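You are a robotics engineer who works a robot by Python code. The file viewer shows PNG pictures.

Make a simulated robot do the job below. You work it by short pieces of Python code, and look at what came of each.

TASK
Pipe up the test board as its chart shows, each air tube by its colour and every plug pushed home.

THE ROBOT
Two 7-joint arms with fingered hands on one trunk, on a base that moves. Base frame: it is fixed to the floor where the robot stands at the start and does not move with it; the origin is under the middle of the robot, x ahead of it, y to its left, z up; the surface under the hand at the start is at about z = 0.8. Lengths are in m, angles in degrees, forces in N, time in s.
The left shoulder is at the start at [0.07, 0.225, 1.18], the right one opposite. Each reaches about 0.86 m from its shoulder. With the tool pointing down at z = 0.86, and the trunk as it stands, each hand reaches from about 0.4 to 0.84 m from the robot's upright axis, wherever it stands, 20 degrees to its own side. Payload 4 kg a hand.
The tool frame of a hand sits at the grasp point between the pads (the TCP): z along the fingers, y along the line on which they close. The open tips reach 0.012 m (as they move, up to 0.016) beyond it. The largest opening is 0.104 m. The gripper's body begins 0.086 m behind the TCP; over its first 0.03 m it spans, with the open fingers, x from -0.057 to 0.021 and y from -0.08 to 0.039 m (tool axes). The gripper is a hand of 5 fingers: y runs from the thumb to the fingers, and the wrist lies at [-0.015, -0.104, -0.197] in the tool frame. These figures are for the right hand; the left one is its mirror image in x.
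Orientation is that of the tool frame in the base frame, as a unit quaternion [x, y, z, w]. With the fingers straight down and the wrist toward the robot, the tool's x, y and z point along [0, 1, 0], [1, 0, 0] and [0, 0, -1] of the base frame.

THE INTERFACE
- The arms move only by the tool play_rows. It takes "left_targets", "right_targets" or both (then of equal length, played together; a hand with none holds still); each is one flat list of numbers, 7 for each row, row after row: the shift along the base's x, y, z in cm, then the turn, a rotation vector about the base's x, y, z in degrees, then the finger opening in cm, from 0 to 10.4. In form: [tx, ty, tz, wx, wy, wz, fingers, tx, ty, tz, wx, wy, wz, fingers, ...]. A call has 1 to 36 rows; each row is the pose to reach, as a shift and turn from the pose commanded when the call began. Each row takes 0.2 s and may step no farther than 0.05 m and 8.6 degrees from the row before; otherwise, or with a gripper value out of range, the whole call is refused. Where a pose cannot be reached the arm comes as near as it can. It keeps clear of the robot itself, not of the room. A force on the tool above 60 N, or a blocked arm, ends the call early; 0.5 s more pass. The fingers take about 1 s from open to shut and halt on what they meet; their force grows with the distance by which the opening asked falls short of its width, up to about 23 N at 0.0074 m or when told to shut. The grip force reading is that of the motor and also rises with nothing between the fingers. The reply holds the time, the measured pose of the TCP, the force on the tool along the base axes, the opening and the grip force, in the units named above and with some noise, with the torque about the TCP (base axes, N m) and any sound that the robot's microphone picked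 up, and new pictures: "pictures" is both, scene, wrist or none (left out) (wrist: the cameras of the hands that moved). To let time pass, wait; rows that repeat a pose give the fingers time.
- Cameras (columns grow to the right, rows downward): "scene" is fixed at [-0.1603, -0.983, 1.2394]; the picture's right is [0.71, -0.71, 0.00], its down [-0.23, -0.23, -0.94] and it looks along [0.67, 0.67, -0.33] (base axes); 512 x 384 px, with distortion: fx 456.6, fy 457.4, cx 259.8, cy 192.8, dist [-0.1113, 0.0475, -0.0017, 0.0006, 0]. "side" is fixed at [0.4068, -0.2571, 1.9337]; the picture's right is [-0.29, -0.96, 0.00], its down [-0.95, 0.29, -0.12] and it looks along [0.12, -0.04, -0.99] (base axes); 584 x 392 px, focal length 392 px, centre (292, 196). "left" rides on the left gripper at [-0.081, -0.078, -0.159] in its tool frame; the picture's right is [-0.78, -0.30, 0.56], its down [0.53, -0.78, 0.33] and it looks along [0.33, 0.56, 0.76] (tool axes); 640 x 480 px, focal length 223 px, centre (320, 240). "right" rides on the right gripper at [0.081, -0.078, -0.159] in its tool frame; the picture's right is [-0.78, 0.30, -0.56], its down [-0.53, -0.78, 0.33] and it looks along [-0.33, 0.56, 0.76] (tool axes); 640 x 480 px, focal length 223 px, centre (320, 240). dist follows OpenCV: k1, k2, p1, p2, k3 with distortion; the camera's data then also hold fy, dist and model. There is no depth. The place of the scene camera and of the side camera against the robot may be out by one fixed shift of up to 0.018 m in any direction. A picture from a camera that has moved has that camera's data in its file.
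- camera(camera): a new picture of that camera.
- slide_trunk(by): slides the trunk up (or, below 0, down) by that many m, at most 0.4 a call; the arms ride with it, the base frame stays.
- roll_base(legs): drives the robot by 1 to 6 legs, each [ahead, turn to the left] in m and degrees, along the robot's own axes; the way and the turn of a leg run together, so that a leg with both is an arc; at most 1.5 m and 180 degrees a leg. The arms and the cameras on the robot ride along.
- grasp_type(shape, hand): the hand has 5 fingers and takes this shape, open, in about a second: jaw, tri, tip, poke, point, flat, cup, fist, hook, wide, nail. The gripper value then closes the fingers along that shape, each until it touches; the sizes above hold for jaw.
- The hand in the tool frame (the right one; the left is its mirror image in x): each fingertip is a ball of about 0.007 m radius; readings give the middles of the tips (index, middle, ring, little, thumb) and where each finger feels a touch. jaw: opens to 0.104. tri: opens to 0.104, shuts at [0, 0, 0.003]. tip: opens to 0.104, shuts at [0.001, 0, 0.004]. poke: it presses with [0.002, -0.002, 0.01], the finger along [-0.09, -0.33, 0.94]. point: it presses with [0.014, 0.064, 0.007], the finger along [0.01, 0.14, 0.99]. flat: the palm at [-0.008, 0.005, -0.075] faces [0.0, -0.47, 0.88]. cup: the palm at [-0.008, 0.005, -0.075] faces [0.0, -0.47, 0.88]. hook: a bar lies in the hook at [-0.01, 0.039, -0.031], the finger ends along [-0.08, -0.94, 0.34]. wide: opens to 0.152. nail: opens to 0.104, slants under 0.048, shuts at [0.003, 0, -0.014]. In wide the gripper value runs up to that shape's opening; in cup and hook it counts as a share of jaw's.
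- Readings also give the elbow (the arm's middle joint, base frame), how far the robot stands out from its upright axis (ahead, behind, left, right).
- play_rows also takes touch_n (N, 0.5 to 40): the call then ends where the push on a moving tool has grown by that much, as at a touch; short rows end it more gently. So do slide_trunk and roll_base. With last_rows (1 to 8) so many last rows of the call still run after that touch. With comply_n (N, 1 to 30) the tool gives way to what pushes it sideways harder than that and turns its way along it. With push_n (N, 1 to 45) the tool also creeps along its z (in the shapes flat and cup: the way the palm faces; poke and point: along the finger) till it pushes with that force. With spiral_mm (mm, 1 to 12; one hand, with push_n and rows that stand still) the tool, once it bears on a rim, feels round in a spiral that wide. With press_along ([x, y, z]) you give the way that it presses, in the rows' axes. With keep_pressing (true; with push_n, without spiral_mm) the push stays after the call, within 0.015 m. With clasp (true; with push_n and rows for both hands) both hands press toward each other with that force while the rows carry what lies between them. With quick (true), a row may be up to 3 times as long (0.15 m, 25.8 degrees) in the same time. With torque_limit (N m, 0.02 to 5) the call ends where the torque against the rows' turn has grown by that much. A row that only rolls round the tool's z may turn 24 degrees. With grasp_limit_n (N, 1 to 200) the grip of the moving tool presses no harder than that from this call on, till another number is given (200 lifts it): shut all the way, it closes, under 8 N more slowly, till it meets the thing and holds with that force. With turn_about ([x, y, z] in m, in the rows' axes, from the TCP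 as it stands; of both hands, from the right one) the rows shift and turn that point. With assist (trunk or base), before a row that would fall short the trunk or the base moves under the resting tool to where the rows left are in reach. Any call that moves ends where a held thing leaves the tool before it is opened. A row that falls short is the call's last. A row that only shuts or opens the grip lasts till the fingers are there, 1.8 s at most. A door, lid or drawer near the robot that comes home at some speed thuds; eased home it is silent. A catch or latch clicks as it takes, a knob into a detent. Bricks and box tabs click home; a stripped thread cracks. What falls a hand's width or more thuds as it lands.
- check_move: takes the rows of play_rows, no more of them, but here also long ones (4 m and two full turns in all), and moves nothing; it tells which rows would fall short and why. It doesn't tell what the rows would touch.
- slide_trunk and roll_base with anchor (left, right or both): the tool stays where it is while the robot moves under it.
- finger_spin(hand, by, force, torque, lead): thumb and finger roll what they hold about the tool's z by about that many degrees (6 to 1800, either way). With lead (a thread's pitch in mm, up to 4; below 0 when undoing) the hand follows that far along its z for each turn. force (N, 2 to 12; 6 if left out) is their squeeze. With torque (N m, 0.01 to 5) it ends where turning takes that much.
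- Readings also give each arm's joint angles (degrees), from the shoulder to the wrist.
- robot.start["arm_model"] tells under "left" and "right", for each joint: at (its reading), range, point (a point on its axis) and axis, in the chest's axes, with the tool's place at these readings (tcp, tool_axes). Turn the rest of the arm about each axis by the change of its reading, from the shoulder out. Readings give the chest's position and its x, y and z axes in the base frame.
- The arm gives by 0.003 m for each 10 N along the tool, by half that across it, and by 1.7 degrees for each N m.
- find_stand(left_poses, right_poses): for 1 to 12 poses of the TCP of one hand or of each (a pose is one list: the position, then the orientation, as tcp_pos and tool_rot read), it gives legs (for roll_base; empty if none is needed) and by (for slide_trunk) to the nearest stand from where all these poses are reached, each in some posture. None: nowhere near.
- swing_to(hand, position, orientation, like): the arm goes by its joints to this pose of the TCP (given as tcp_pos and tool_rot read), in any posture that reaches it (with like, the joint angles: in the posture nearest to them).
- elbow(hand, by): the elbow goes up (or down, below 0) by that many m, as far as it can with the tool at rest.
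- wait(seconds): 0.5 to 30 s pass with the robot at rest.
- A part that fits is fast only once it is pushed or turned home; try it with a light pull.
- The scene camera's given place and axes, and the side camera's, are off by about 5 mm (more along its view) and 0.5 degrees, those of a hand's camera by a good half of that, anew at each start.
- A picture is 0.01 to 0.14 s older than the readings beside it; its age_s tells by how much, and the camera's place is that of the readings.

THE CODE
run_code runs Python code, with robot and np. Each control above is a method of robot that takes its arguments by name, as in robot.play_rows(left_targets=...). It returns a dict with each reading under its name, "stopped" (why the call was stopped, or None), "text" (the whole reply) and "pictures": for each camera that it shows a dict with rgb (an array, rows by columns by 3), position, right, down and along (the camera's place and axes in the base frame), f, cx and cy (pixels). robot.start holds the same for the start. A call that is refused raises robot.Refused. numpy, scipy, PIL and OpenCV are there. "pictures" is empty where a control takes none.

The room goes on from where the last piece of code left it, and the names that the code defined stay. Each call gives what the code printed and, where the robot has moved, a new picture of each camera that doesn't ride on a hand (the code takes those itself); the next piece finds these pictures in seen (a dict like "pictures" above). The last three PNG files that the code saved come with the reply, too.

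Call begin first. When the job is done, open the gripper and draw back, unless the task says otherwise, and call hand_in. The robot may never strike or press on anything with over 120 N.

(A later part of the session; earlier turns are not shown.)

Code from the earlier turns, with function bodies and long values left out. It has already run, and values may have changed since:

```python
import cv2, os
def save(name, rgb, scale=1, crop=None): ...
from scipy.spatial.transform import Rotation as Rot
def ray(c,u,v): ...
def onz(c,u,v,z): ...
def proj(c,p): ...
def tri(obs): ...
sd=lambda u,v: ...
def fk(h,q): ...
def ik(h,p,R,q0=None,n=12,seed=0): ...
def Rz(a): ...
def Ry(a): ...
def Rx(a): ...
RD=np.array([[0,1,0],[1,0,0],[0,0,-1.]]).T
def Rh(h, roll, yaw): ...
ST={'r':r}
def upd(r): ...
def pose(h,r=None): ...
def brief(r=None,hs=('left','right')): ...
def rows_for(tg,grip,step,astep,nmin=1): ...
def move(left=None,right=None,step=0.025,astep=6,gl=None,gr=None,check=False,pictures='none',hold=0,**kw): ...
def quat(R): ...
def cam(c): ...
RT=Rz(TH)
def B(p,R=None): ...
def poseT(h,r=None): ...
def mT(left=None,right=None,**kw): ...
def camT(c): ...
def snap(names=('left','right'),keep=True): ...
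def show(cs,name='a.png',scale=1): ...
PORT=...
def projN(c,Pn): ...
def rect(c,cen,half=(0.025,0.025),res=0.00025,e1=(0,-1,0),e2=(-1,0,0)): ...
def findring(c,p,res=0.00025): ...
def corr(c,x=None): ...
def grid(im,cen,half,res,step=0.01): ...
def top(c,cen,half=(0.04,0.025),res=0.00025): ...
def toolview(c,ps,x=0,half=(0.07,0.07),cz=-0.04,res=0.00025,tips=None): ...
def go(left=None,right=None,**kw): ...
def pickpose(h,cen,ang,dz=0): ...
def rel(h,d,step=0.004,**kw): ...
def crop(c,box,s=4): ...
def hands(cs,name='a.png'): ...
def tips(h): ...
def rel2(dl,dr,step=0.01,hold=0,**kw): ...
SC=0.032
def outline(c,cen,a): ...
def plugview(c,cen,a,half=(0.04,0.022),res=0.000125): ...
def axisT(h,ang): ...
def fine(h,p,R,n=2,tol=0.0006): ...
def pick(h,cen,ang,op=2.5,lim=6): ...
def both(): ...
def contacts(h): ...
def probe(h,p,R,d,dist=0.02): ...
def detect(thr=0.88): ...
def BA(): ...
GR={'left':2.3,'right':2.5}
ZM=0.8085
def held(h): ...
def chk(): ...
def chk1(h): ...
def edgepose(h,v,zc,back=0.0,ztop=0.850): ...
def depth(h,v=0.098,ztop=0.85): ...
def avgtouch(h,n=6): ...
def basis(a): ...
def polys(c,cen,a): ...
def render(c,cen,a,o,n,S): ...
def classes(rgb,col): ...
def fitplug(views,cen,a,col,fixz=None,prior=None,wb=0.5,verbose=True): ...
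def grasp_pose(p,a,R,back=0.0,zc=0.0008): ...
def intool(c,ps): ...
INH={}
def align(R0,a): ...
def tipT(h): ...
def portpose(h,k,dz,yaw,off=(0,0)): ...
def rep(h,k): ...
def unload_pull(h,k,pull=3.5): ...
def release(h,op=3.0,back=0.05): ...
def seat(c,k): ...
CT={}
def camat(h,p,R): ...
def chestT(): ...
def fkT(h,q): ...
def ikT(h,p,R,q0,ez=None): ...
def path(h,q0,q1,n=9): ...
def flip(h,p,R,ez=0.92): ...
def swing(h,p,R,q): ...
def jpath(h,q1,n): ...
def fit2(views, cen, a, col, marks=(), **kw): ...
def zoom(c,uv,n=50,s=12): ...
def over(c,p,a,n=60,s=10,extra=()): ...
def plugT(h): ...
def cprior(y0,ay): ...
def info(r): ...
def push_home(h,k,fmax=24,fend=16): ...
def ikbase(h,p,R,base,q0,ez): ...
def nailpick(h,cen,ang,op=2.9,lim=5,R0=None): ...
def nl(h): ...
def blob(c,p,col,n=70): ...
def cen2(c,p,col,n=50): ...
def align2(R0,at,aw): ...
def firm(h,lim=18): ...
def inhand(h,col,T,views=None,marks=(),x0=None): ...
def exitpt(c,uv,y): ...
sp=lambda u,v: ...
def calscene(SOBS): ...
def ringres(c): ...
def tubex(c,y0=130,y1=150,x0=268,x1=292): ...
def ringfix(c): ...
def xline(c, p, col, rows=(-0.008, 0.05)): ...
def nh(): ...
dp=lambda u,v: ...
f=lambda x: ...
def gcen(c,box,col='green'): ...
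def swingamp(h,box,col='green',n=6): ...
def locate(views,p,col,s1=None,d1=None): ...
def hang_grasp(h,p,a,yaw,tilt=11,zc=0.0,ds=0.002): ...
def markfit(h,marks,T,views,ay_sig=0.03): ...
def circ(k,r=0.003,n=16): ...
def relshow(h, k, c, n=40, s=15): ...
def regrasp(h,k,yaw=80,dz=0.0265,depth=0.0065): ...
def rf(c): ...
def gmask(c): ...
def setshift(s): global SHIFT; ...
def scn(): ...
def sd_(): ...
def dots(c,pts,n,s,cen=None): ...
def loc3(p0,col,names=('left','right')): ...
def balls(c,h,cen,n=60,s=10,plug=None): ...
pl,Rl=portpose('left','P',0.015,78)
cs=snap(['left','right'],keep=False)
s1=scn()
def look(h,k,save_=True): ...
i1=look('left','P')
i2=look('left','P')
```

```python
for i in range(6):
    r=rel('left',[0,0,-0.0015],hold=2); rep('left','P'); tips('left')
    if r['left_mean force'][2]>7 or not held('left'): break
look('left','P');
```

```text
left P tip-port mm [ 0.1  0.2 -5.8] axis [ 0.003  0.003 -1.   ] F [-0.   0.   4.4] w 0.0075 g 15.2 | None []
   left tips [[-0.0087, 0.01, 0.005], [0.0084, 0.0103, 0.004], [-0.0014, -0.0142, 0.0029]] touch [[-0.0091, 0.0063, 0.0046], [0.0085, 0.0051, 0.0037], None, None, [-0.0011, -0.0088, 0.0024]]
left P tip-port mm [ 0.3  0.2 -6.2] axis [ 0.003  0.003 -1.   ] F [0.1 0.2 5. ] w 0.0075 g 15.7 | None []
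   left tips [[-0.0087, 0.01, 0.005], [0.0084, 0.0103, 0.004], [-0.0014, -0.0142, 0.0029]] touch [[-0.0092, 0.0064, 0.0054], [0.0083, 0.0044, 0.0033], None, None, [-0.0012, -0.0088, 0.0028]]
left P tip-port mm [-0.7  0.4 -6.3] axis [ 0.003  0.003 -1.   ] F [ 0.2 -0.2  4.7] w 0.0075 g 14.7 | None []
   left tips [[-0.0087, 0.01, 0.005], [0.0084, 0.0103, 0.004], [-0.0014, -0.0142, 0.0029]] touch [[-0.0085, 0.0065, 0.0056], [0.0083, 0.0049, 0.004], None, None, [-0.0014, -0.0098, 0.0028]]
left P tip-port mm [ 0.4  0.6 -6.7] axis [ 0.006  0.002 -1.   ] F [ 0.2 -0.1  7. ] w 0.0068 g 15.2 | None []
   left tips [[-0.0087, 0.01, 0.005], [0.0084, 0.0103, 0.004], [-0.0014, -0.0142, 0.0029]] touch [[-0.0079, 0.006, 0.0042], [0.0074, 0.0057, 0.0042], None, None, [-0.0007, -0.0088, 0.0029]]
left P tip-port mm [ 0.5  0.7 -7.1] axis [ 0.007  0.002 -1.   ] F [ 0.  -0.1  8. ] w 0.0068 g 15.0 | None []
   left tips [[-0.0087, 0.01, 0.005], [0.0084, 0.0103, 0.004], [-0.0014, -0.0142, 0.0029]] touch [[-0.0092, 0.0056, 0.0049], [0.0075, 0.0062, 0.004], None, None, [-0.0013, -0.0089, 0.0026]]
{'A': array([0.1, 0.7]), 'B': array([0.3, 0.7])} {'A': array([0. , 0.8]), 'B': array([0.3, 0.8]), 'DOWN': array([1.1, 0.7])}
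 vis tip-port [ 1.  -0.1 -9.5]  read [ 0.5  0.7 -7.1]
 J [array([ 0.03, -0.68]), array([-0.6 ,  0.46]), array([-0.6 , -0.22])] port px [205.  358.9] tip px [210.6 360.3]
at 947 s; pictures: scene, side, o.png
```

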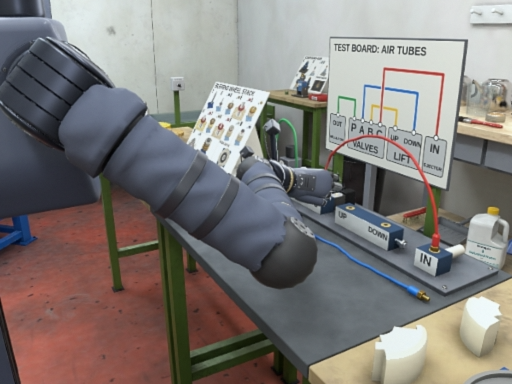

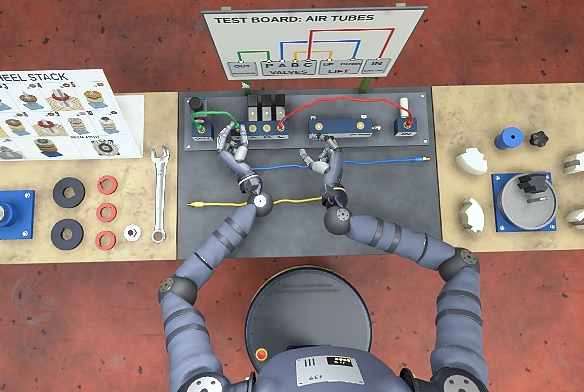

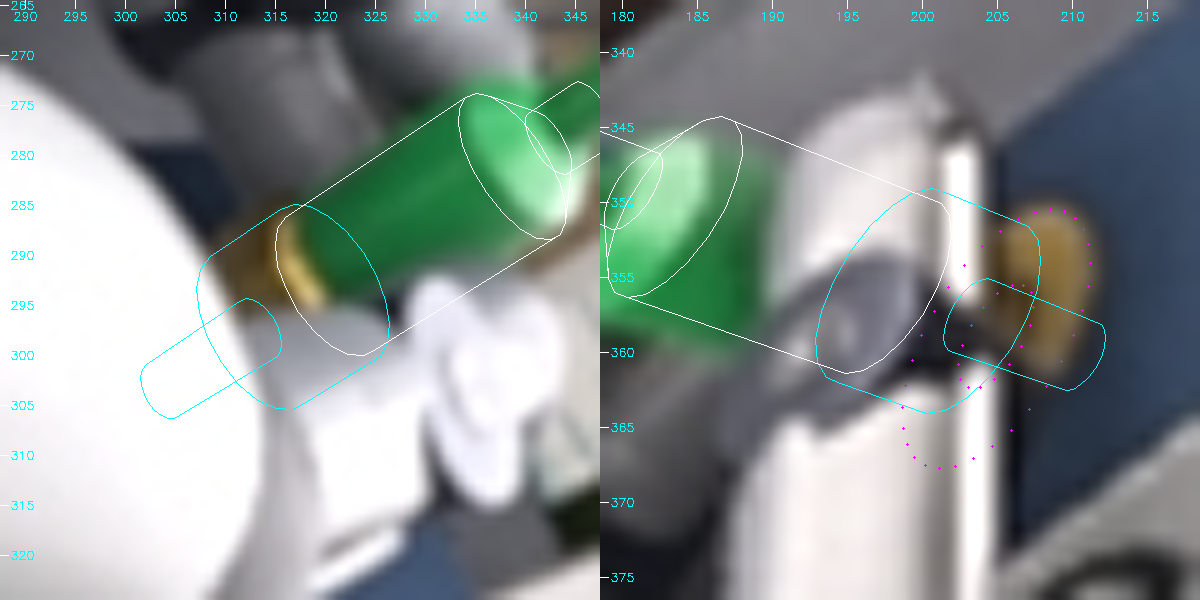

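```python
rel('left',[0,0,0],hold=3,grasp_limit_n=21); tips('left'); chk1('left')
sn=push_home('left','P'); print(sn); look('left','P');
```

```text
left tips [[-0.0087, 0.01, 0.005], [0.0105, 0.0099, 0.0039], [-0.0014, -0.0142, 0.0029]] touch [[-0.0105, 0.0059, 0.005], [0.0091, 0.0062, 0.0038], None, None, [-0.0002, -0.0097, 0.0032]]
left P tip-port mm [ 0.4  0.1 -8.8] axis [ 0.008  0.002 -1.   ] F [0.3 0.5 9.4] w 0.0068 g 21.0 | None []
left P tip-port mm [-0.6 -0.1 -9.5] axis [ 0.011 -0.001 -1.   ] F [ 0.   0.2 10.8] w 0.0068 g 20.9 | None []
left P tip-port mm [-0.4 -0.  -9.9] axis [ 0.014 -0.004 -1.   ] F [-0.1  0.5 13.8] w 0.007 g 20.7 | None []
left P tip-port mm [ -0.1   0.4 -11.6] axis [ 0.014 -0.004 -1.   ] F [-0.3  0.6 15.1] w 0.0058 g 20.8 | None []
left P tip-port mm [  0.5  -0.2 -15.3] axis [ 0.014 -0.002 -1.   ] F [-0.9 -0.8 11.9] w 0.0058 g 21.1 | None ['heard: snap']
left P tip-port mm [ -0.2  -1.2 -16.2] axis [ 0.014 -0.002 -1.   ] F [-0.7 -0.8 12.4] w 0.0058 g 21.1 | None []
left P tip-port mm [ -0.   -1.2 -16.5] axis [ 0.016 -0.004 -1.   ] F [-0.8 -0.6 14.3] w 0.0058 g 21.3 | None []
left P tip-port mm [  1.   -1.  -15.3] axis [ 0.014 -0.005 -1.   ] F [-1.4  0.2 15.7] w 0.0058 g 20.7 | None []
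left P tip-port mm [  1.   -0.8 -15.7] axis [ 0.017 -0.004 -1.   ] F [ 0.   0.1 17.2] w 0.006 g 21.1 | None []
   left tips [[-0.01, 0.0099, 0.0036], [0.008, 0.01, 0.0047], [-0.0024, -0.0135, 0.0034]] touch [[-0.0096, 0.0062, 0.0043], [0.0079, 0.0057, 0.0035], None, None, [-0.002, -0.0088, 0.0038]]
True
{'A': array([-0.6, -0.5]), 'B': array([-0.6, -0.4])} {'A': array([0.9, 1.3]), 'B': array([0.9, 1.3]), 'DOWN': array([1.6, 1. ])}
 vis tip-port [  1.1  -0.8 -17.3]  read [  1.   -0.8 -15.7]
 J [array([ 0.03, -0.68]), array([-0.59,  0.45]), array([-0.6 , -0.22])] port px [205.5 358.6] tip px [215.9 361.2]
at 955 s; pictures: scene, side, o.png
```

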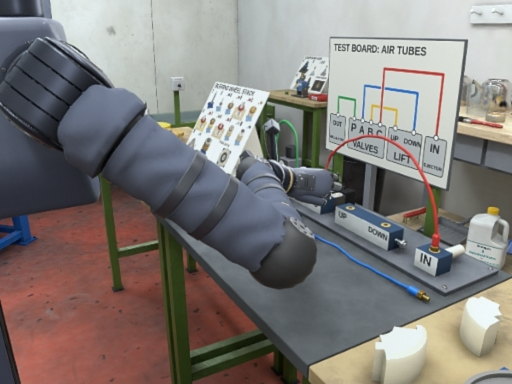

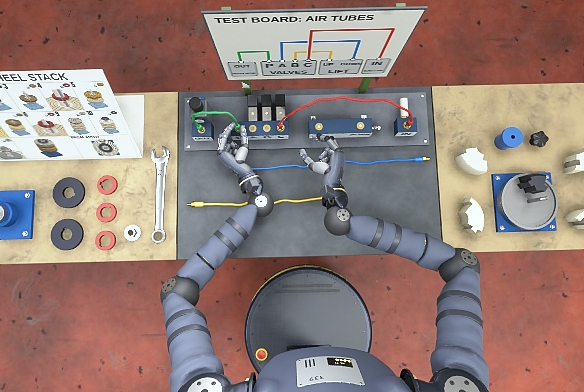

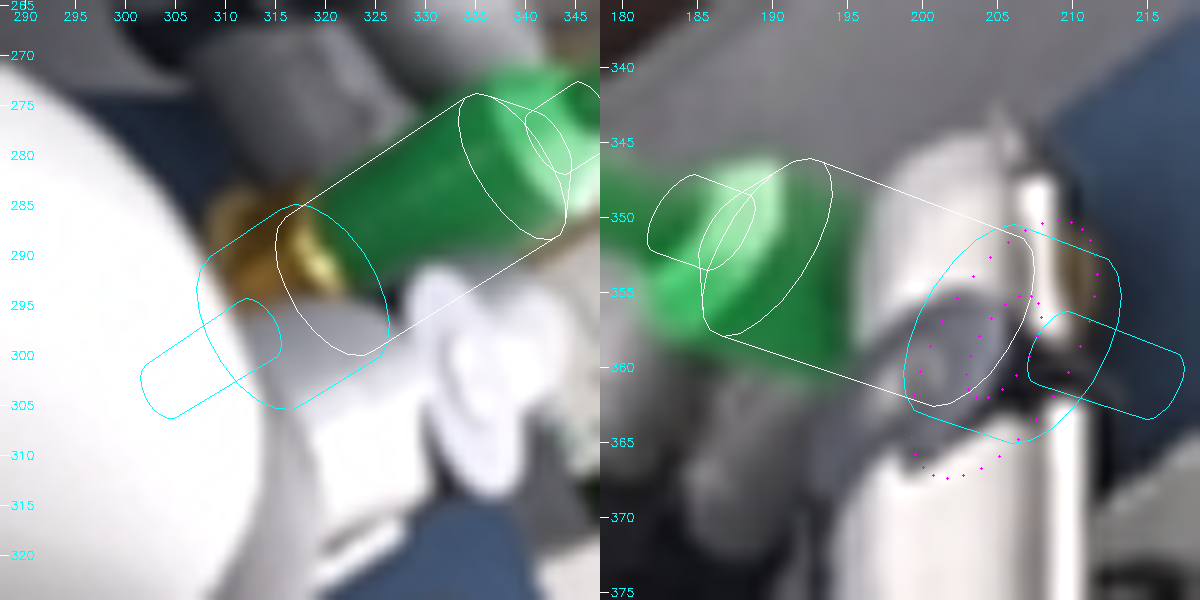

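```python
unload_pull('left','P',pull=1.8); tips('left')
release('left',op=3.0,back=0.06)
cs=snap(['left','right'],keep=False); pL,aL=PORT['P']+[0,0,SC-0.0125],np.array([0,0,-1.])
save('o.png',np.hstack([over(rf(cs[0]),pL,aL,n=60,s=10),over(rf(cs[1]),pL,aL,n=50,s=12)])); show(cs,'h.png'); both()
```

```text
left P tip-port mm [  1.1  -0.7 -15. ] axis [ 0.014 -0.001 -1.   ] F [-0.4 -0.4 13.5] w 0.006 g 21.2 | None []
left P tip-port mm [  0.6  -0.8 -14.7] axis [ 0.008 -0.003 -1.   ] F [-0.6 -0.8  8.7] w 0.0066 g 21.3 | None []
left P tip-port mm [ -0.3  -0.5 -13.3] axis [ 0.001 -0.003 -1.   ] F [-1.  -1.2  4.6] w 0.0066 g 20.8 | None []
left P tip-port mm [  0.2  -0.1 -13.3] axis [ 0.    -0.003 -1.   ] F [ 0.3 -2.4  0.1] w 0.0065 g 20.8 | None []
left P tip-port mm [  0.2  -0.2 -13.1] axis [-0.003 -0.003 -1.   ] F [-0.3 -1.6 -1.1] w 0.0065 g 20.7 | None []
left P tip-port mm [  0.5  -1.  -13.2] axis [-0.004 -0.006 -1.   ] F [ 0.3 -1.5 -4. ] w 0.0065 g 21.3 | None []
   left tips [[-0.0078, 0.0102, 0.0043], [0.01, 0.0103, 0.0037], [0.0018, -0.0138, 0.003]] touch [[-0.0081, 0.0062, 0.0042], [0.01, 0.0059, 0.004], None, None, [0.0017, -0.0087, 0.0026]]
t 963.1 stopped None
  left pT [0.7142 0.0156 0.8774] F [0.5, 0.1, 0.4] w 0.0288 g 0.0 q [ 27.  32. -58.  95. 133.  75.   1.] elb [0.3  0.18 0.92]
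   left tips [[-0.0098, 0.023, 0.0045], [0.0085, 0.0221, 0.0037], [0.0001, -0.0231, 0.0035]] touch None
t 963.1 stopped None
  left pT [0.7142 0.0156 0.8774] F [0.5, 0.1, 0.4] w 0.0288 g 0.0 q [ 27.  32. -58.  95. 133.  75.   1.] elb [0.3  0.18 0.92]
  right pT [ 0.7057 -0.1955  0.9157] F [0.4, -0.6, -0.7] w 0.035 g 0.1 q [ 48.  23. -73. 101. -15. -67. 151.] elb [ 0.38 -0.54  0.97]
   left tips [[-0.0098, 0.023, 0.0045], [0.0085, 0.0221, 0.0037], [0.0001, -0.0231, 0.0035]] touch None
   right tips [[0.0092, 0.0242, 0.0037], [-0.0082, 0.0253, 0.0038], [0.0005, -0.0257, 0.0029]] touch None
at 963 s; pictures: scene, side, o.png, h.png
```

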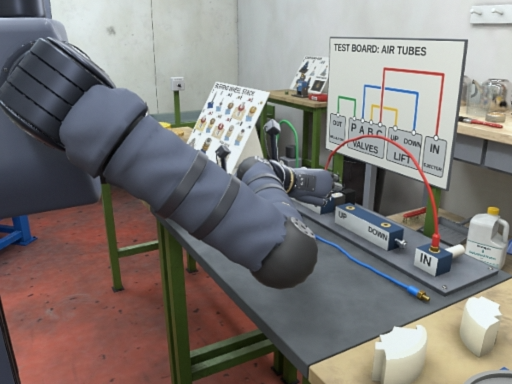

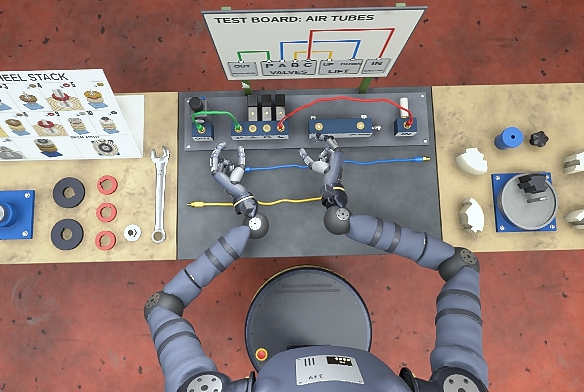

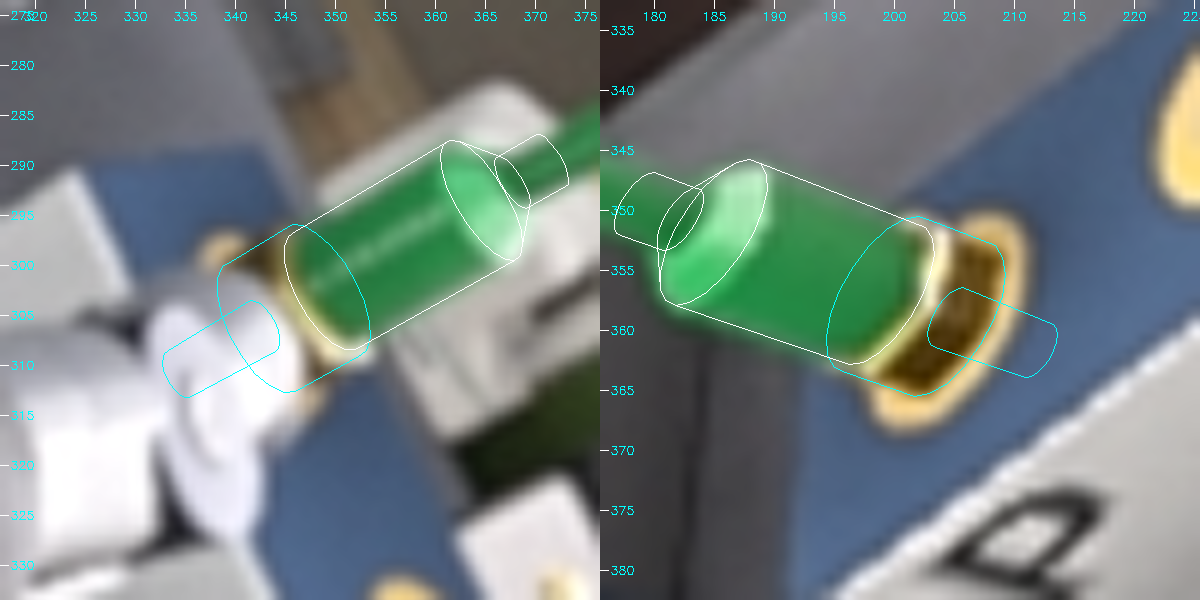

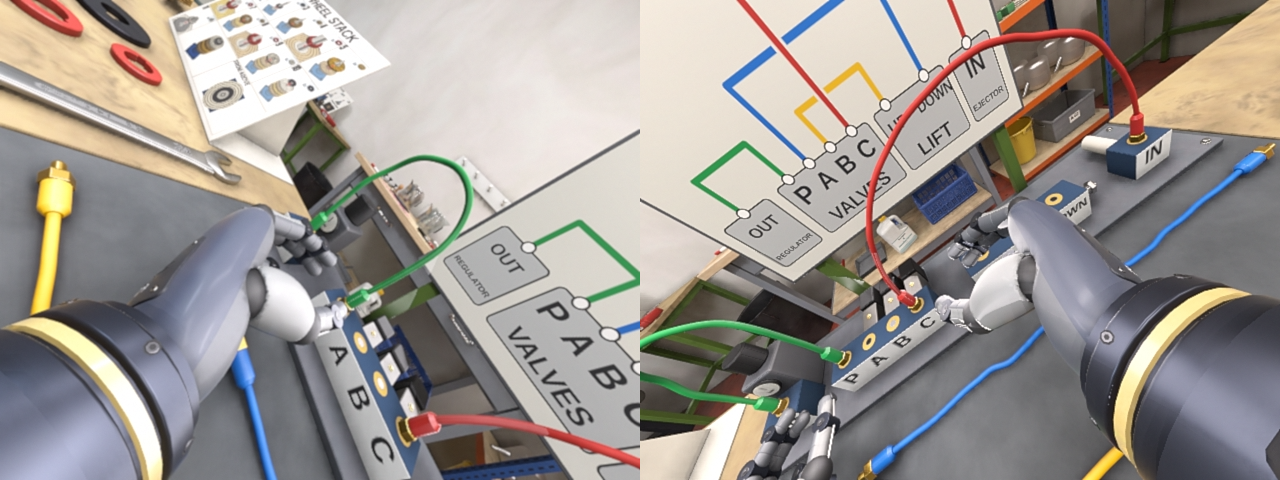

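```python
go(left=(np.array([0.64,0.05,0.93]),Rh('left',82,70)),right=(np.array([0.64,-0.23,0.96]),Rh('right',55,30)),step=0.02,astep=4)
go(left=(np.array([0.60,0.20,0.96]),Rh('left',82,45)),right=(np.array([0.60,-0.32,0.90]),RD),step=0.02,astep=5)
upd(robot.grasp_type(shape='nail',hand='right')); GR['right']=2.9; rel('right',[0,0,0],hold=2); both()
cA=snap(['right'],keep=False)[0]
go(right=(np.array([0.56,-0.30,0.87]),Rz(20)@RD),step=0.015,astep=4,hold=1)
cB=snap(['right'],keep=False)[0]; d1=sd_(); print(ringres(cA),ringres(cB)); show([cA,cB],'h.png')
py,ay,im=fitplug([rf(cA),rf(cB)],[0.578,-0.26,ZM],[0,-1,0],'yellow',fixz=ZM); print(py,ay); save('o.png',np.hstack([im,over(d1,py,ay,n=40,s=10)]))
```

```text
t 971.5 stopped None
  left pT [0.5997 0.2026 0.9578] F [0.01, -0.03, 0.01] w 0.0283 g 0.0 q [  8.  92. -52. 111. 105.  38.  62.] elb [0.17 0.36 1.18]
  right pT [ 0.5982 -0.3209  0.9012] F [0.26, 0.16, -0.02] w 0.0293 g 0.0 q [ 77.  41. -90. 117.  41. -79.  81.] elb [ 0.4  -0.63  1.12]
   left tips [[-0.0098, 0.023, 0.0045], [0.0085, 0.0221, 0.0037], [0.0001, -0.0231, 0.0035]] touch None
   right tips [[0.0027, 0.0207, -0.0142], [-0.0087, -0.0038, -0.0475], [0.0016, -0.0226, -0.0155]] touch None
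{'A': (array([-1.5, -2. ]), (np.float64(1.0), np.float64(2.25))), 'B': (array([-1.3, -2. ]), (np.float64(1.25), np.float64(2.25))), 'UP': (array([-0.8, -1.3]), (np.float64(1.0), np.float64(1.75))), 'DOWN': (array([-0.6, -1. ]), (np.float64(1.0), np.float64(1.5)))} {'A': (array([-0.2,  0.8]), (np.float64(-1.75), np.float64(-1.25))), 'B': (array([-0.3,  0.8]), (np.float64(-2.0), np.float64(-1.25))), 'UP': (array([-0.7,  0.5]), (np.float64(-2.5), np.float64(0.0)))}
[ 0.574  -0.2408  0.8085] [ 0.0818 -0.9966  0.    ]
at 973 s; pictures: scene, side, h.png, o.png
```

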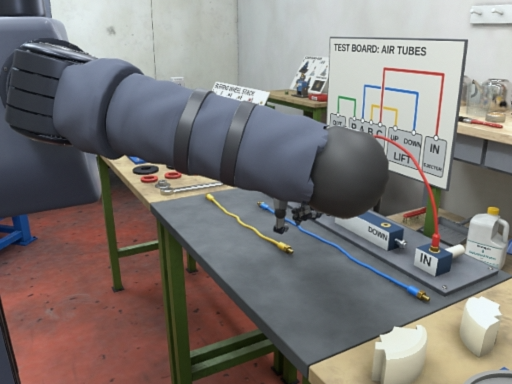

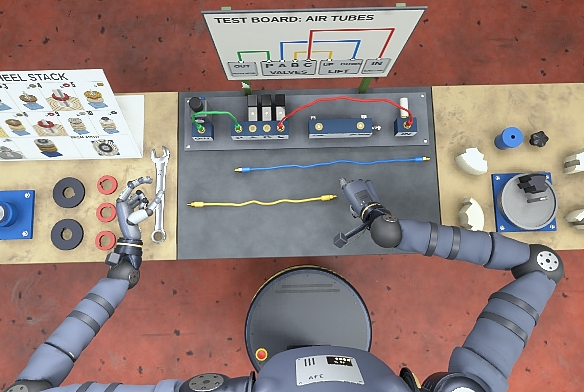

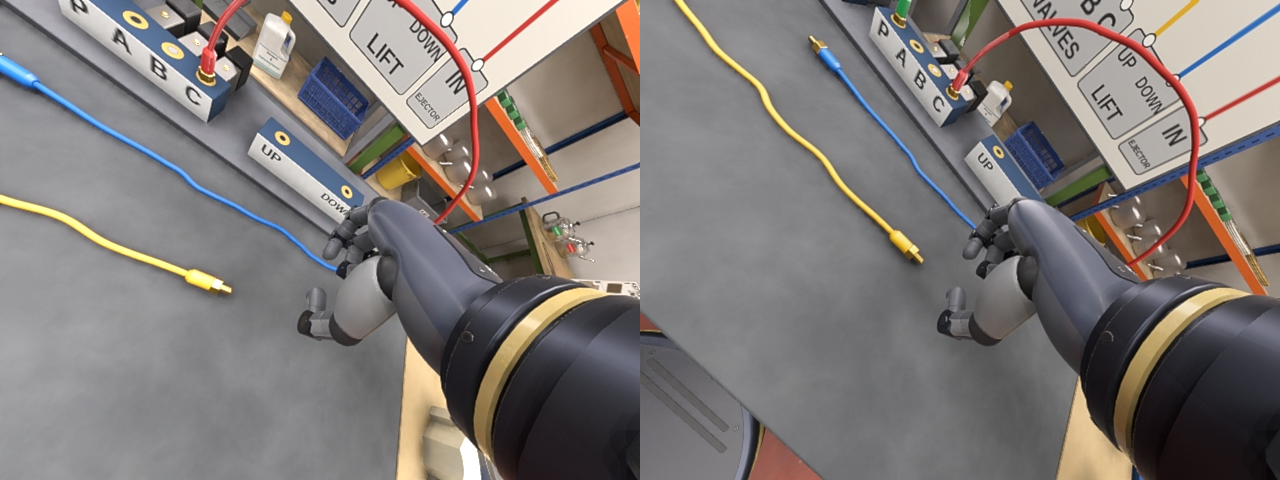

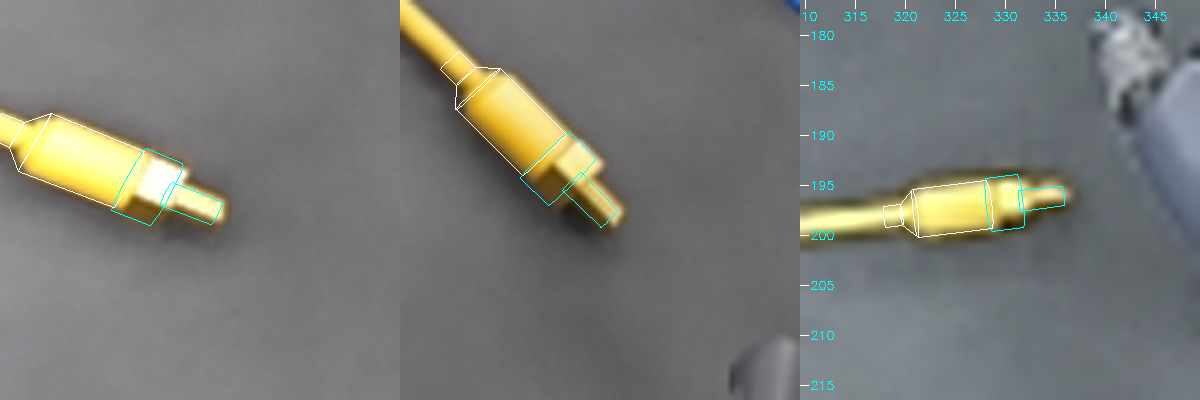

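```python
ok=nailpick('right',py+ay*0.001,4.7); print(ok)
```

```text
t 979.8 stopped stopped in row 11 (right hand): the force on the tool changed by as much as was asked; the commanded pose now lies on the row's line, as far along as the tool got
  right pT [ 0.5747 -0.2461  0.7932] F [0.2, 0.3, 0.9] w 0.0292 g 0.1 q [ 65.  28. -96. 108.  25. -75.  86.] elb [ 0.41 -0.57  1.05]
   right tips [[0.0018, 0.0224, -0.0141], [-0.0081, -0.0038, -0.0474], [0.0016, -0.0226, -0.0155]] touch [[0.0064, 0.018, -0.0075], None, None, None, None]
t 983.2 stopped None
  right pT [ 0.5747 -0.2461  0.7926] F [0.4, -0.2, 2.64] w 0.0128 g 5.0 q [ 65.  29. -96. 109.  25. -75.  86.] elb [ 0.42 -0.57  1.05]
   right tips [[0.0028, 0.0126, -0.0138], [-0.0092, -0.0031, -0.0548], [0.0033, -0.0147, -0.0147]] touch [[0.0035, 0.0117, -0.0139], None, None, None, [0.0026, -0.009, -0.0143]]
t 984.5 stopped None
  right pT [ 0.5741 -0.2443  0.8051] F [-0.24, -0.29, -0.07] w 0.0126 g 5.4 q [ 66.  29. -95. 110.  27. -77.  86.] elb [ 0.42 -0.57  1.05]
   right tips [[0.0028, 0.0126, -0.0138], [-0.0071, -0.0027, -0.0569], [0.0033, -0.0147, -0.0147]] touch [[0.0025, 0.0084, -0.0155], None, None, None, [0.0036, -0.0088, -0.0129]]
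True
at 985 s; pictures: scene, side, a.png
```

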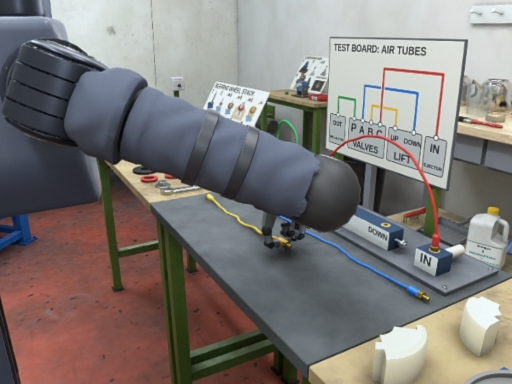

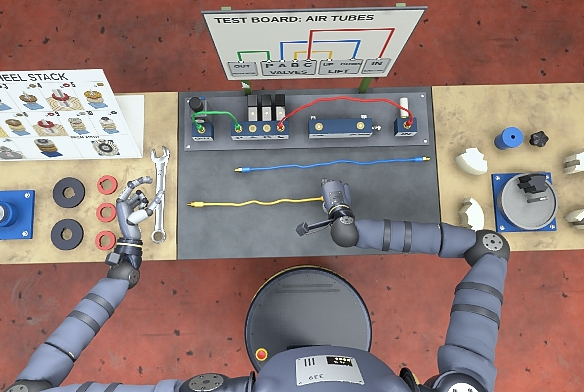

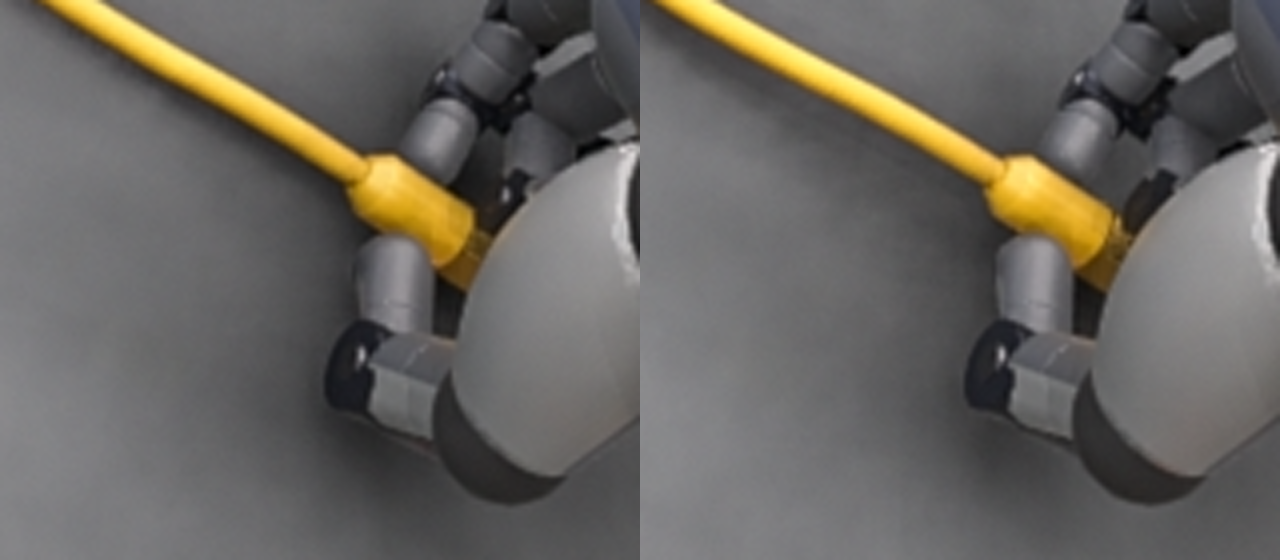

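```python
rel('right',[0,0,0],hold=3,grasp_limit_n=8); tips('right')
q=np.array(ST['r']['right_joint angles'])
WP=[([0.58,-0.22,0.92],Rx(-8)@Ry(-10)@RD),([0.60,-0.16,1.05],Rx(-15)@Ry(-25)@RD),([0.615,-0.10,1.14],Rx(-15)@Ry(-35)@RD),([0.625,-0.075,1.19],Rx(-15)@Ry(-40)@RD),([0.625,-0.075,1.27],Rx(-15)@Ry(-40)@RD)]
for p,R in WP:
    q,e=ikT('right',np.array(p),R,q,ez=None); print(p,np.round(q),round(e,2),np.round(fkT('right',q)[2][3],2))
def rowsWP(h,WP,step=0.012,astep=3):
    p0,R0=poseT(h); rows=[]; pa,Ra=p0,R0
    for p,R in WP:
        p=np.array(p,float); w=Rot.from_matrix(R@Ra.T).as_rotvec(); n=max(1,int(np.ceil(max(np.linalg.norm(p-pa)/step,np.degrees(np.linalg.norm(w))/astep))))
        for i in range(1,n+1):
            pi=pa+(p-pa)*i/n; Ri=Rot.from_rotvec(w*i/n).as_matrix()@Ra
            rows+=list(RT@(pi-p0)*100)+list(RT@Rot.from_matrix(Ri@R0.T).as_rotvec(degrees=True))+[GR[h]]
        pa,Ra=p,R
    return [float(x) for x in rows]
rows=rowsWP('right',WP,0.02,4); print(len(rows)//7, robot.check_move(right_targets=rows)['text'][:400])
```

```text
right tips [[0.0028, 0.0122, -0.0145], [-0.0076, -0.002, -0.0579], [0.0033, -0.0147, -0.0147]] touch [[0.0028, 0.0069, -0.0153], None, None, None, [0.0013, -0.0088, -0.0133]]
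[0.58, -0.22, 0.92] [ 76.  20. -92. 116.  29. -99.  88.] 0.0 [ 0.45 -0.52  1.1 ]
[0.6, -0.16, 1.05] [  90.    6.  -89.  111.   29. -110.   82.] 0.0 [ 0.48 -0.45  1.18]
[0.615, -0.1, 1.14] [  99.   -3.  -86.  101.   27. -108.   78.] 0.0 [ 0.47 -0.39  1.23]
[0.625, -0.075, 1.19] [ 103.   -6.  -84.   96.   26. -106.   75.] 0.0 [ 0.46 -0.37  1.26]
[0.625, -0.075, 1.27] [ 110.   -7.  -77.   90.   31. -105.   68.] 0.0 [ 0.45 -0.37  1.3 ]
28 every row is in reach
right fingertips at the last pose, as now bent (base frame): [[0.585, -0.228, 1.288], [0.547, -0.222, 1.314], [0.537, -0.235, 1.323], [0.53, -0.245, 1.328], [0.564, -0.227, 1.272]]
at 985 s; pictures: scene, side
```

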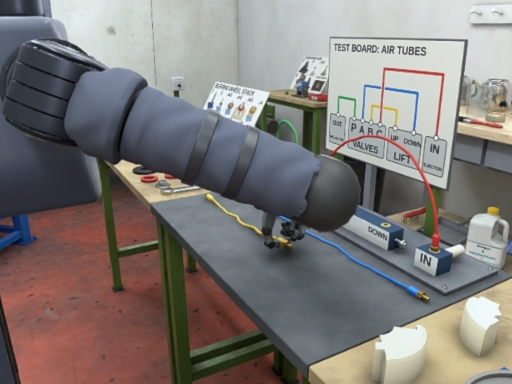

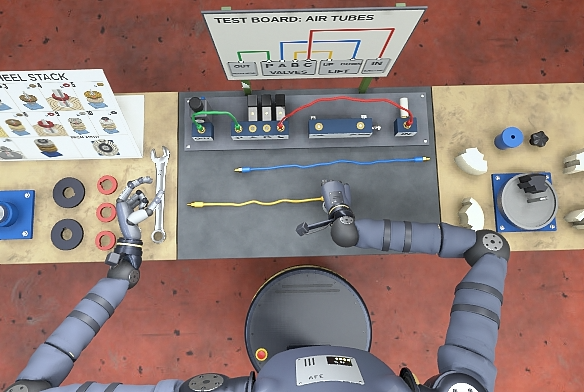

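```python
WP=[([0.58,-0.22,0.92],Rx(-4)@Ry(-10)@RD),([0.60,-0.16,1.05],Rx(-6)@Ry(-25)@RD),([0.615,-0.09,1.13],Rx(-8)@Ry(-35)@RD)]
for p,R in WP:
    go(right=(np.array(p),R),step=0.009,astep=2.5); chk1('right')
brief(hs=['right']); tips('right')
cs=snap(['left','right'],keep=False); show(cs,'h.png')
```

```text
t 995.3 stopped None
  right pT [ 0.6164 -0.0931  1.1302] F [0.0, 0.9, -0.6] w 0.0105 g 7.8 q [  97.   -2.  -86.  103.   26. -106.   85.] elb [ 0.47 -0.4   1.22]
   right tips [[0.0028, 0.0122, -0.0145], [-0.0076, -0.002, -0.0579], [0.002, -0.0127, -0.016]] touch [[0.0032, 0.0065, -0.0155], None, None, None, [0.0023, -0.0082, -0.0135]]
at 995 s; pictures: scene, side, h.png
```

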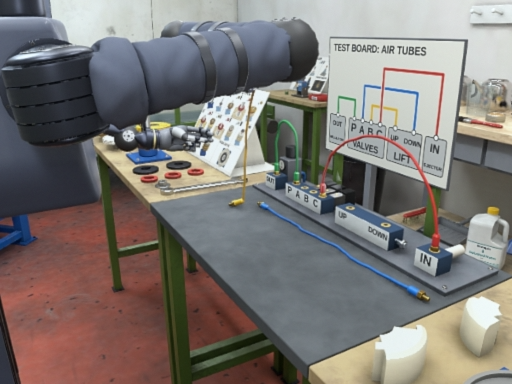

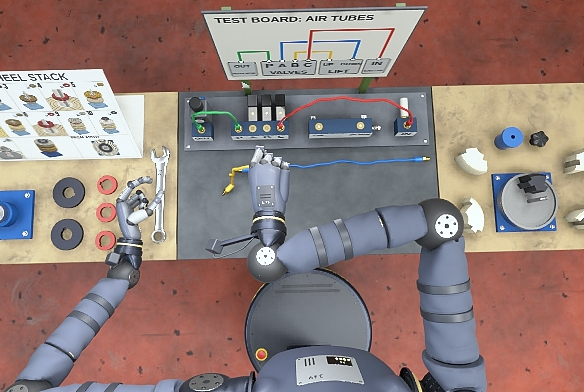

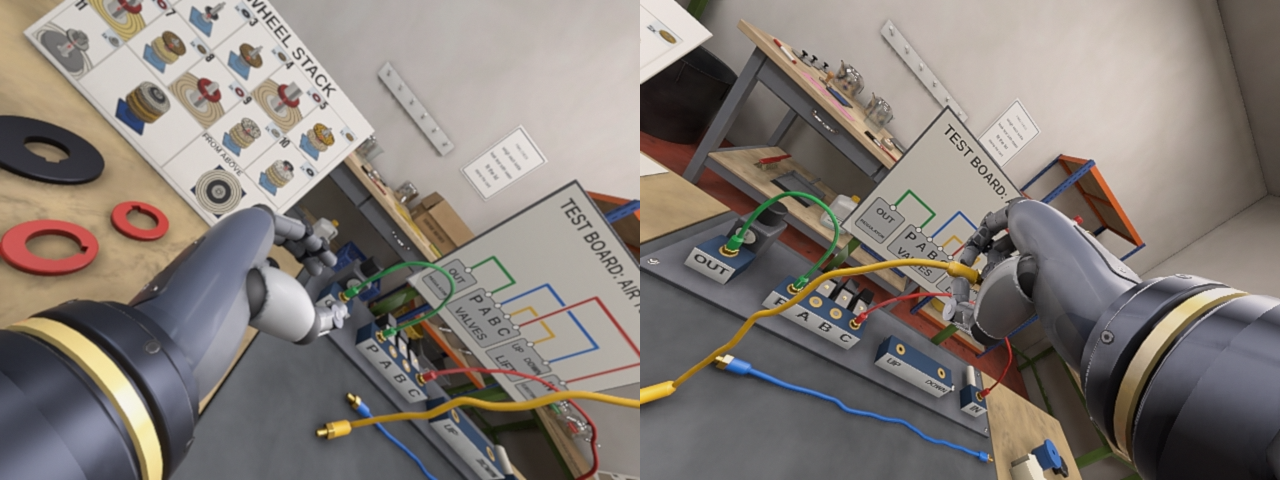

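```python
Rtop=Rx(-10)@Ry(-40)@RD
go(right=(np.array([0.618,-0.085,1.165]),Rtop),step=0.003,astep=1); chk1('right'); upd(robot.wait(seconds=1.5))
c1=snap(['left'],keep=False)[0]
go(right=(np.array([0.618,-0.085,1.195]),Rtop),step=0.002,astep=1); chk1('right'); upd(robot.wait(seconds=1.5))
c2=snap(['left'],keep=False)[0]
go(right=(np.array([0.618,-0.085,1.245]),Rtop),step=0.003,astep=1); chk1('right'); upd(robot.wait(seconds=3))
c3=snap(['left'],keep=False)[0]; s1=scn()
save('o.png',np.hstack([crop(c,(280,280,480,480),3) for c in (c1,c2,c3)])); tips('right')
```

```text
right tips [[0.0026, 0.0108, -0.0141], [-0.0076, -0.002, -0.0579], [0.0031, -0.0142, -0.0153]] touch [[0.004, 0.0067, -0.0142], None, None, None, [0.0032, -0.0092, -0.013]]
at 1012 s; pictures: scene, side, o.png
```

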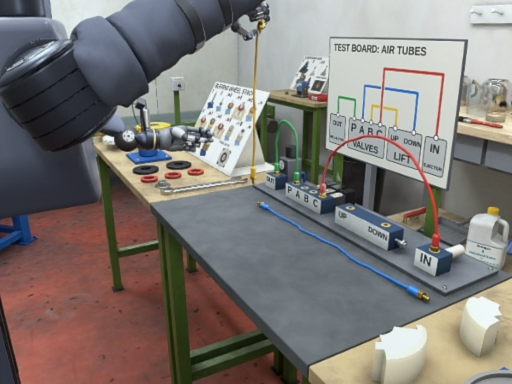

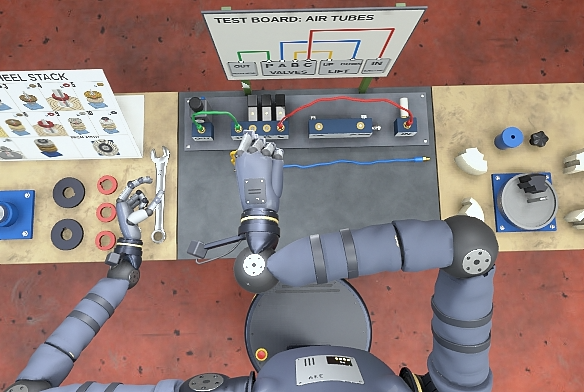

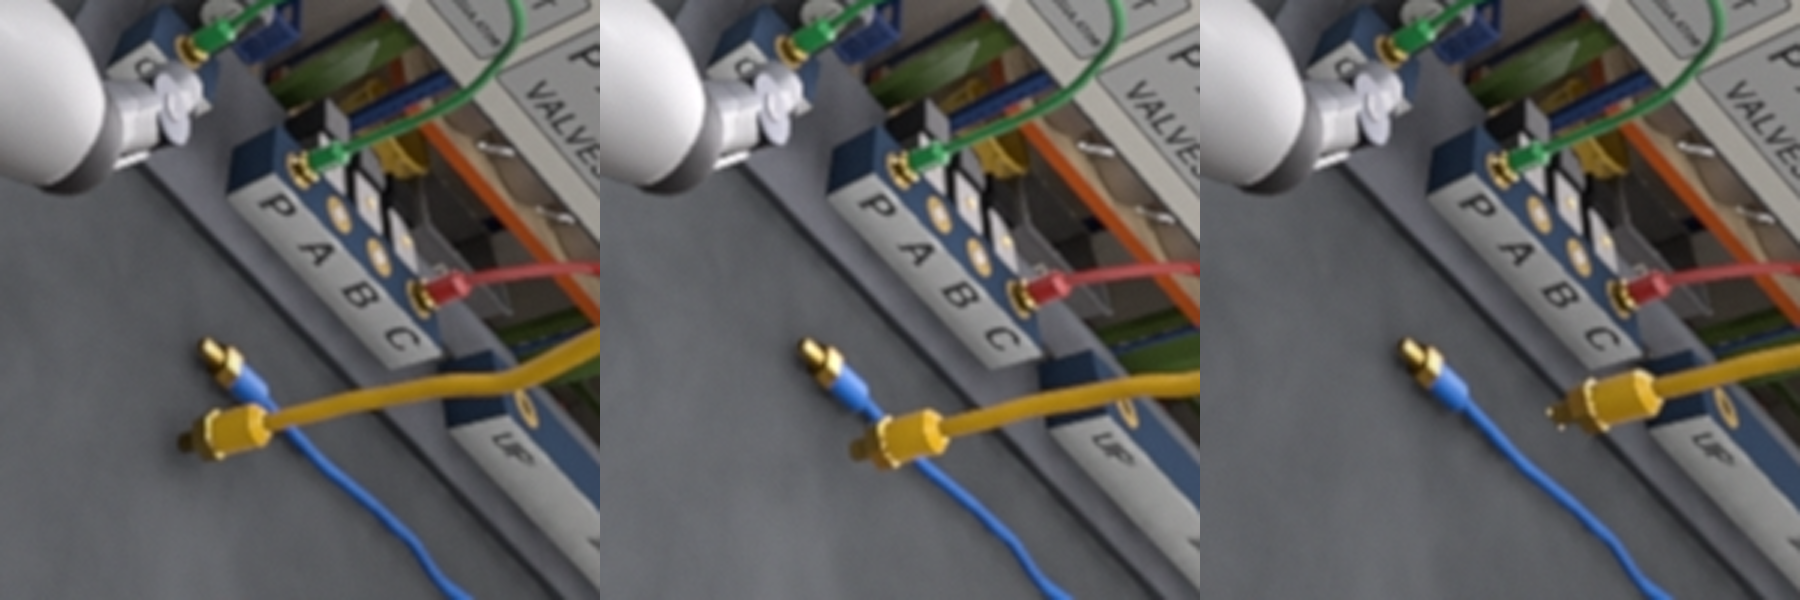

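```python
p0,res=tri([(rf(c3),420.5,412.5),(corr(s1),253,171.5)]); print(p0,res)
upd(robot.elbow(hand='left',by=-0.2)); brief(hs=['left'])
upd(robot.grasp_type(shape='tri',hand='left')) if ST['r']['left_shape']!='tri' else None
GR['left']=3.2
go(left=(p0+[-0.03,0.10,0.01],Rh('left',82,35)),step=0.015,astep=3,hold=1); brief(hs=['left'])
def track(n=6,col='yellow',box=None,h='left',p=None):
    out=[]
    for i in range(n):
        upd(robot.wait(seconds=0.5)); c=snap([h],keep=False)[0]; uv=np.round(proj(corr(c),p)).astype(int); roi=np.array(c['rgb'])[uv[1]-25:uv[1]+25,uv[0]-25:uv[0]+25]
        m=classes(roi,col)[0]; yy,xx=np.mgrid[:50,:50]; out.append([(m*xx).sum()/m.sum(),(m*yy).sum()/m.sum()])
    return np.round(np.array(out)-np.mean(out,0),2).tolist()
print(track(p=p0))
p,a,im=loc3(p0,'yellow',names=('left',)); save('o.png',im); VA=rf(snap(['left'],keep=False)[0])
```

```text
[ 0.6333 -0.0101  0.9077] [array([-0.1,  0.1]), array([ 0., -0.])]
t 1014.5 stopped None
  left pT [0.5993 0.2003 0.9542] F [-0.4, -0.2, -1.7] w 0.0283 g 0.1 q [ 23.  93. -65. 112. 106.  37.  61.] elb [0.17 0.36 1.17]
t 1016.5 stopped None
  left pT [0.6022 0.0912 0.9194] F [-0.1, -0.5, 0.3] w 0.03 g 0.0 q [ 23.  80. -64. 114. 106.  33.  48.] elb [0.19 0.35 1.11]
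[[0.01, -0.04], [0.0, 0.03], [0.04, 0.01], [-0.04, 0.03], [0.03, -0.03], [-0.04, 0.01]]
plug [ 0.6322 -0.0107  0.9097] [-0.0005  0.0083 -1.    ]
at 1020 s; pictures: scene, side, o.png
```

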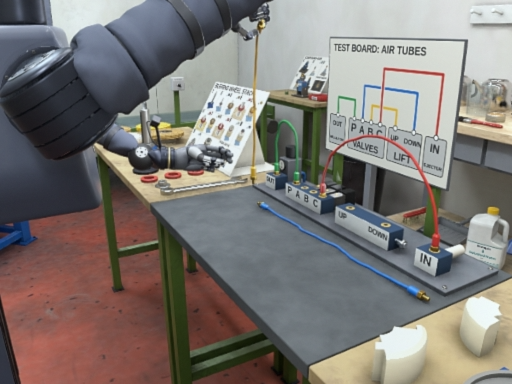

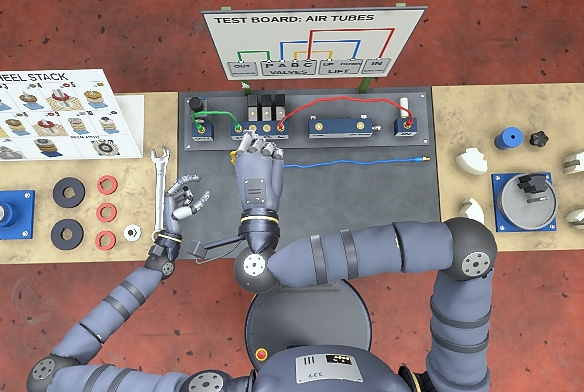

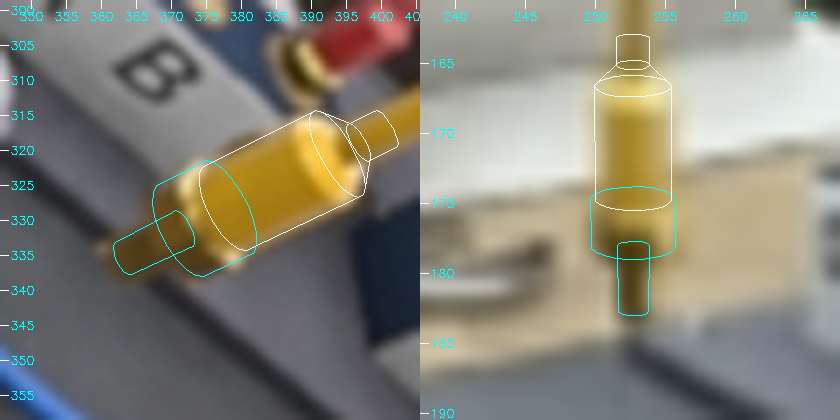

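```python
Rg=Rh('left',83,70)
go(left=(p-Rg[:,2]*0.06+[0,0.01,0],Rg),step=0.012,astep=3,hold=1); brief(hs=['left'])
VB=rf(snap(['left'],keep=False)[0]); s1=scn()
pr=lambda p_,b: 2*(b[0]**2+b[1]**2)/0.03**2
pg,ag,im=fitplug([VA,VB,s1],p,[0,0,-1],'yellow',prior=pr); pg=pg+ag*0.0007; print(pg,ag)
hang_grasp('left',pg,ag,70,tilt=6,zc=0.0024,ds=0.0015); brief(hs=['left'])
def vispose(h,c):
    V=rf(c); Ac=np.stack([V['right'],V['down'],V['along']],1); At=np.stack([CT[h]['right'],CT[h]['down'],CT[h]['along']],1); R=Ac@At.T
    return V['position']-R@CT[h]['position'],R,V
c=snap(['left'],keep=False)[0]; s1=scn(); pv,Rv,V=vispose('left',c); print('vis in hand',Rv.T@(pg-pv))
save('o.png',np.hstack([over(V,pg,ag),balls(s1,'left',pg,n=30,s=20,plug=(pg,ag))])); save('a.png',im)
```

```text
t 1022.5 stopped None
  left pT [0.577  0.0186 0.9196] F [-1.1, -0.1, 0.0] w 0.03 g 0.1 q [ 21.  52. -68. 128. 133.  87.  -0.] elb [0.24 0.27 0.97]
[ 0.6323 -0.0105  0.9111] [ 0.     -0.0032 -1.    ]
1 (array([-0.0016, -0.0007,  0.0019]), array([0.994 , 0.0011, 0.1093]))
t 1026.8 stopped None
  left pT [ 0.6307 -0.0092  0.9097] F [-0.16, -0.08, 0.05] w 0.03 g 0.0 q [ 26.  43. -66. 118. 135.  83.  -2.] elb [0.27 0.24 0.94]
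vis in hand [-0.0019  0.0004  0.0016]
at 1027 s; pictures: scene, side, o.png, a.png
```

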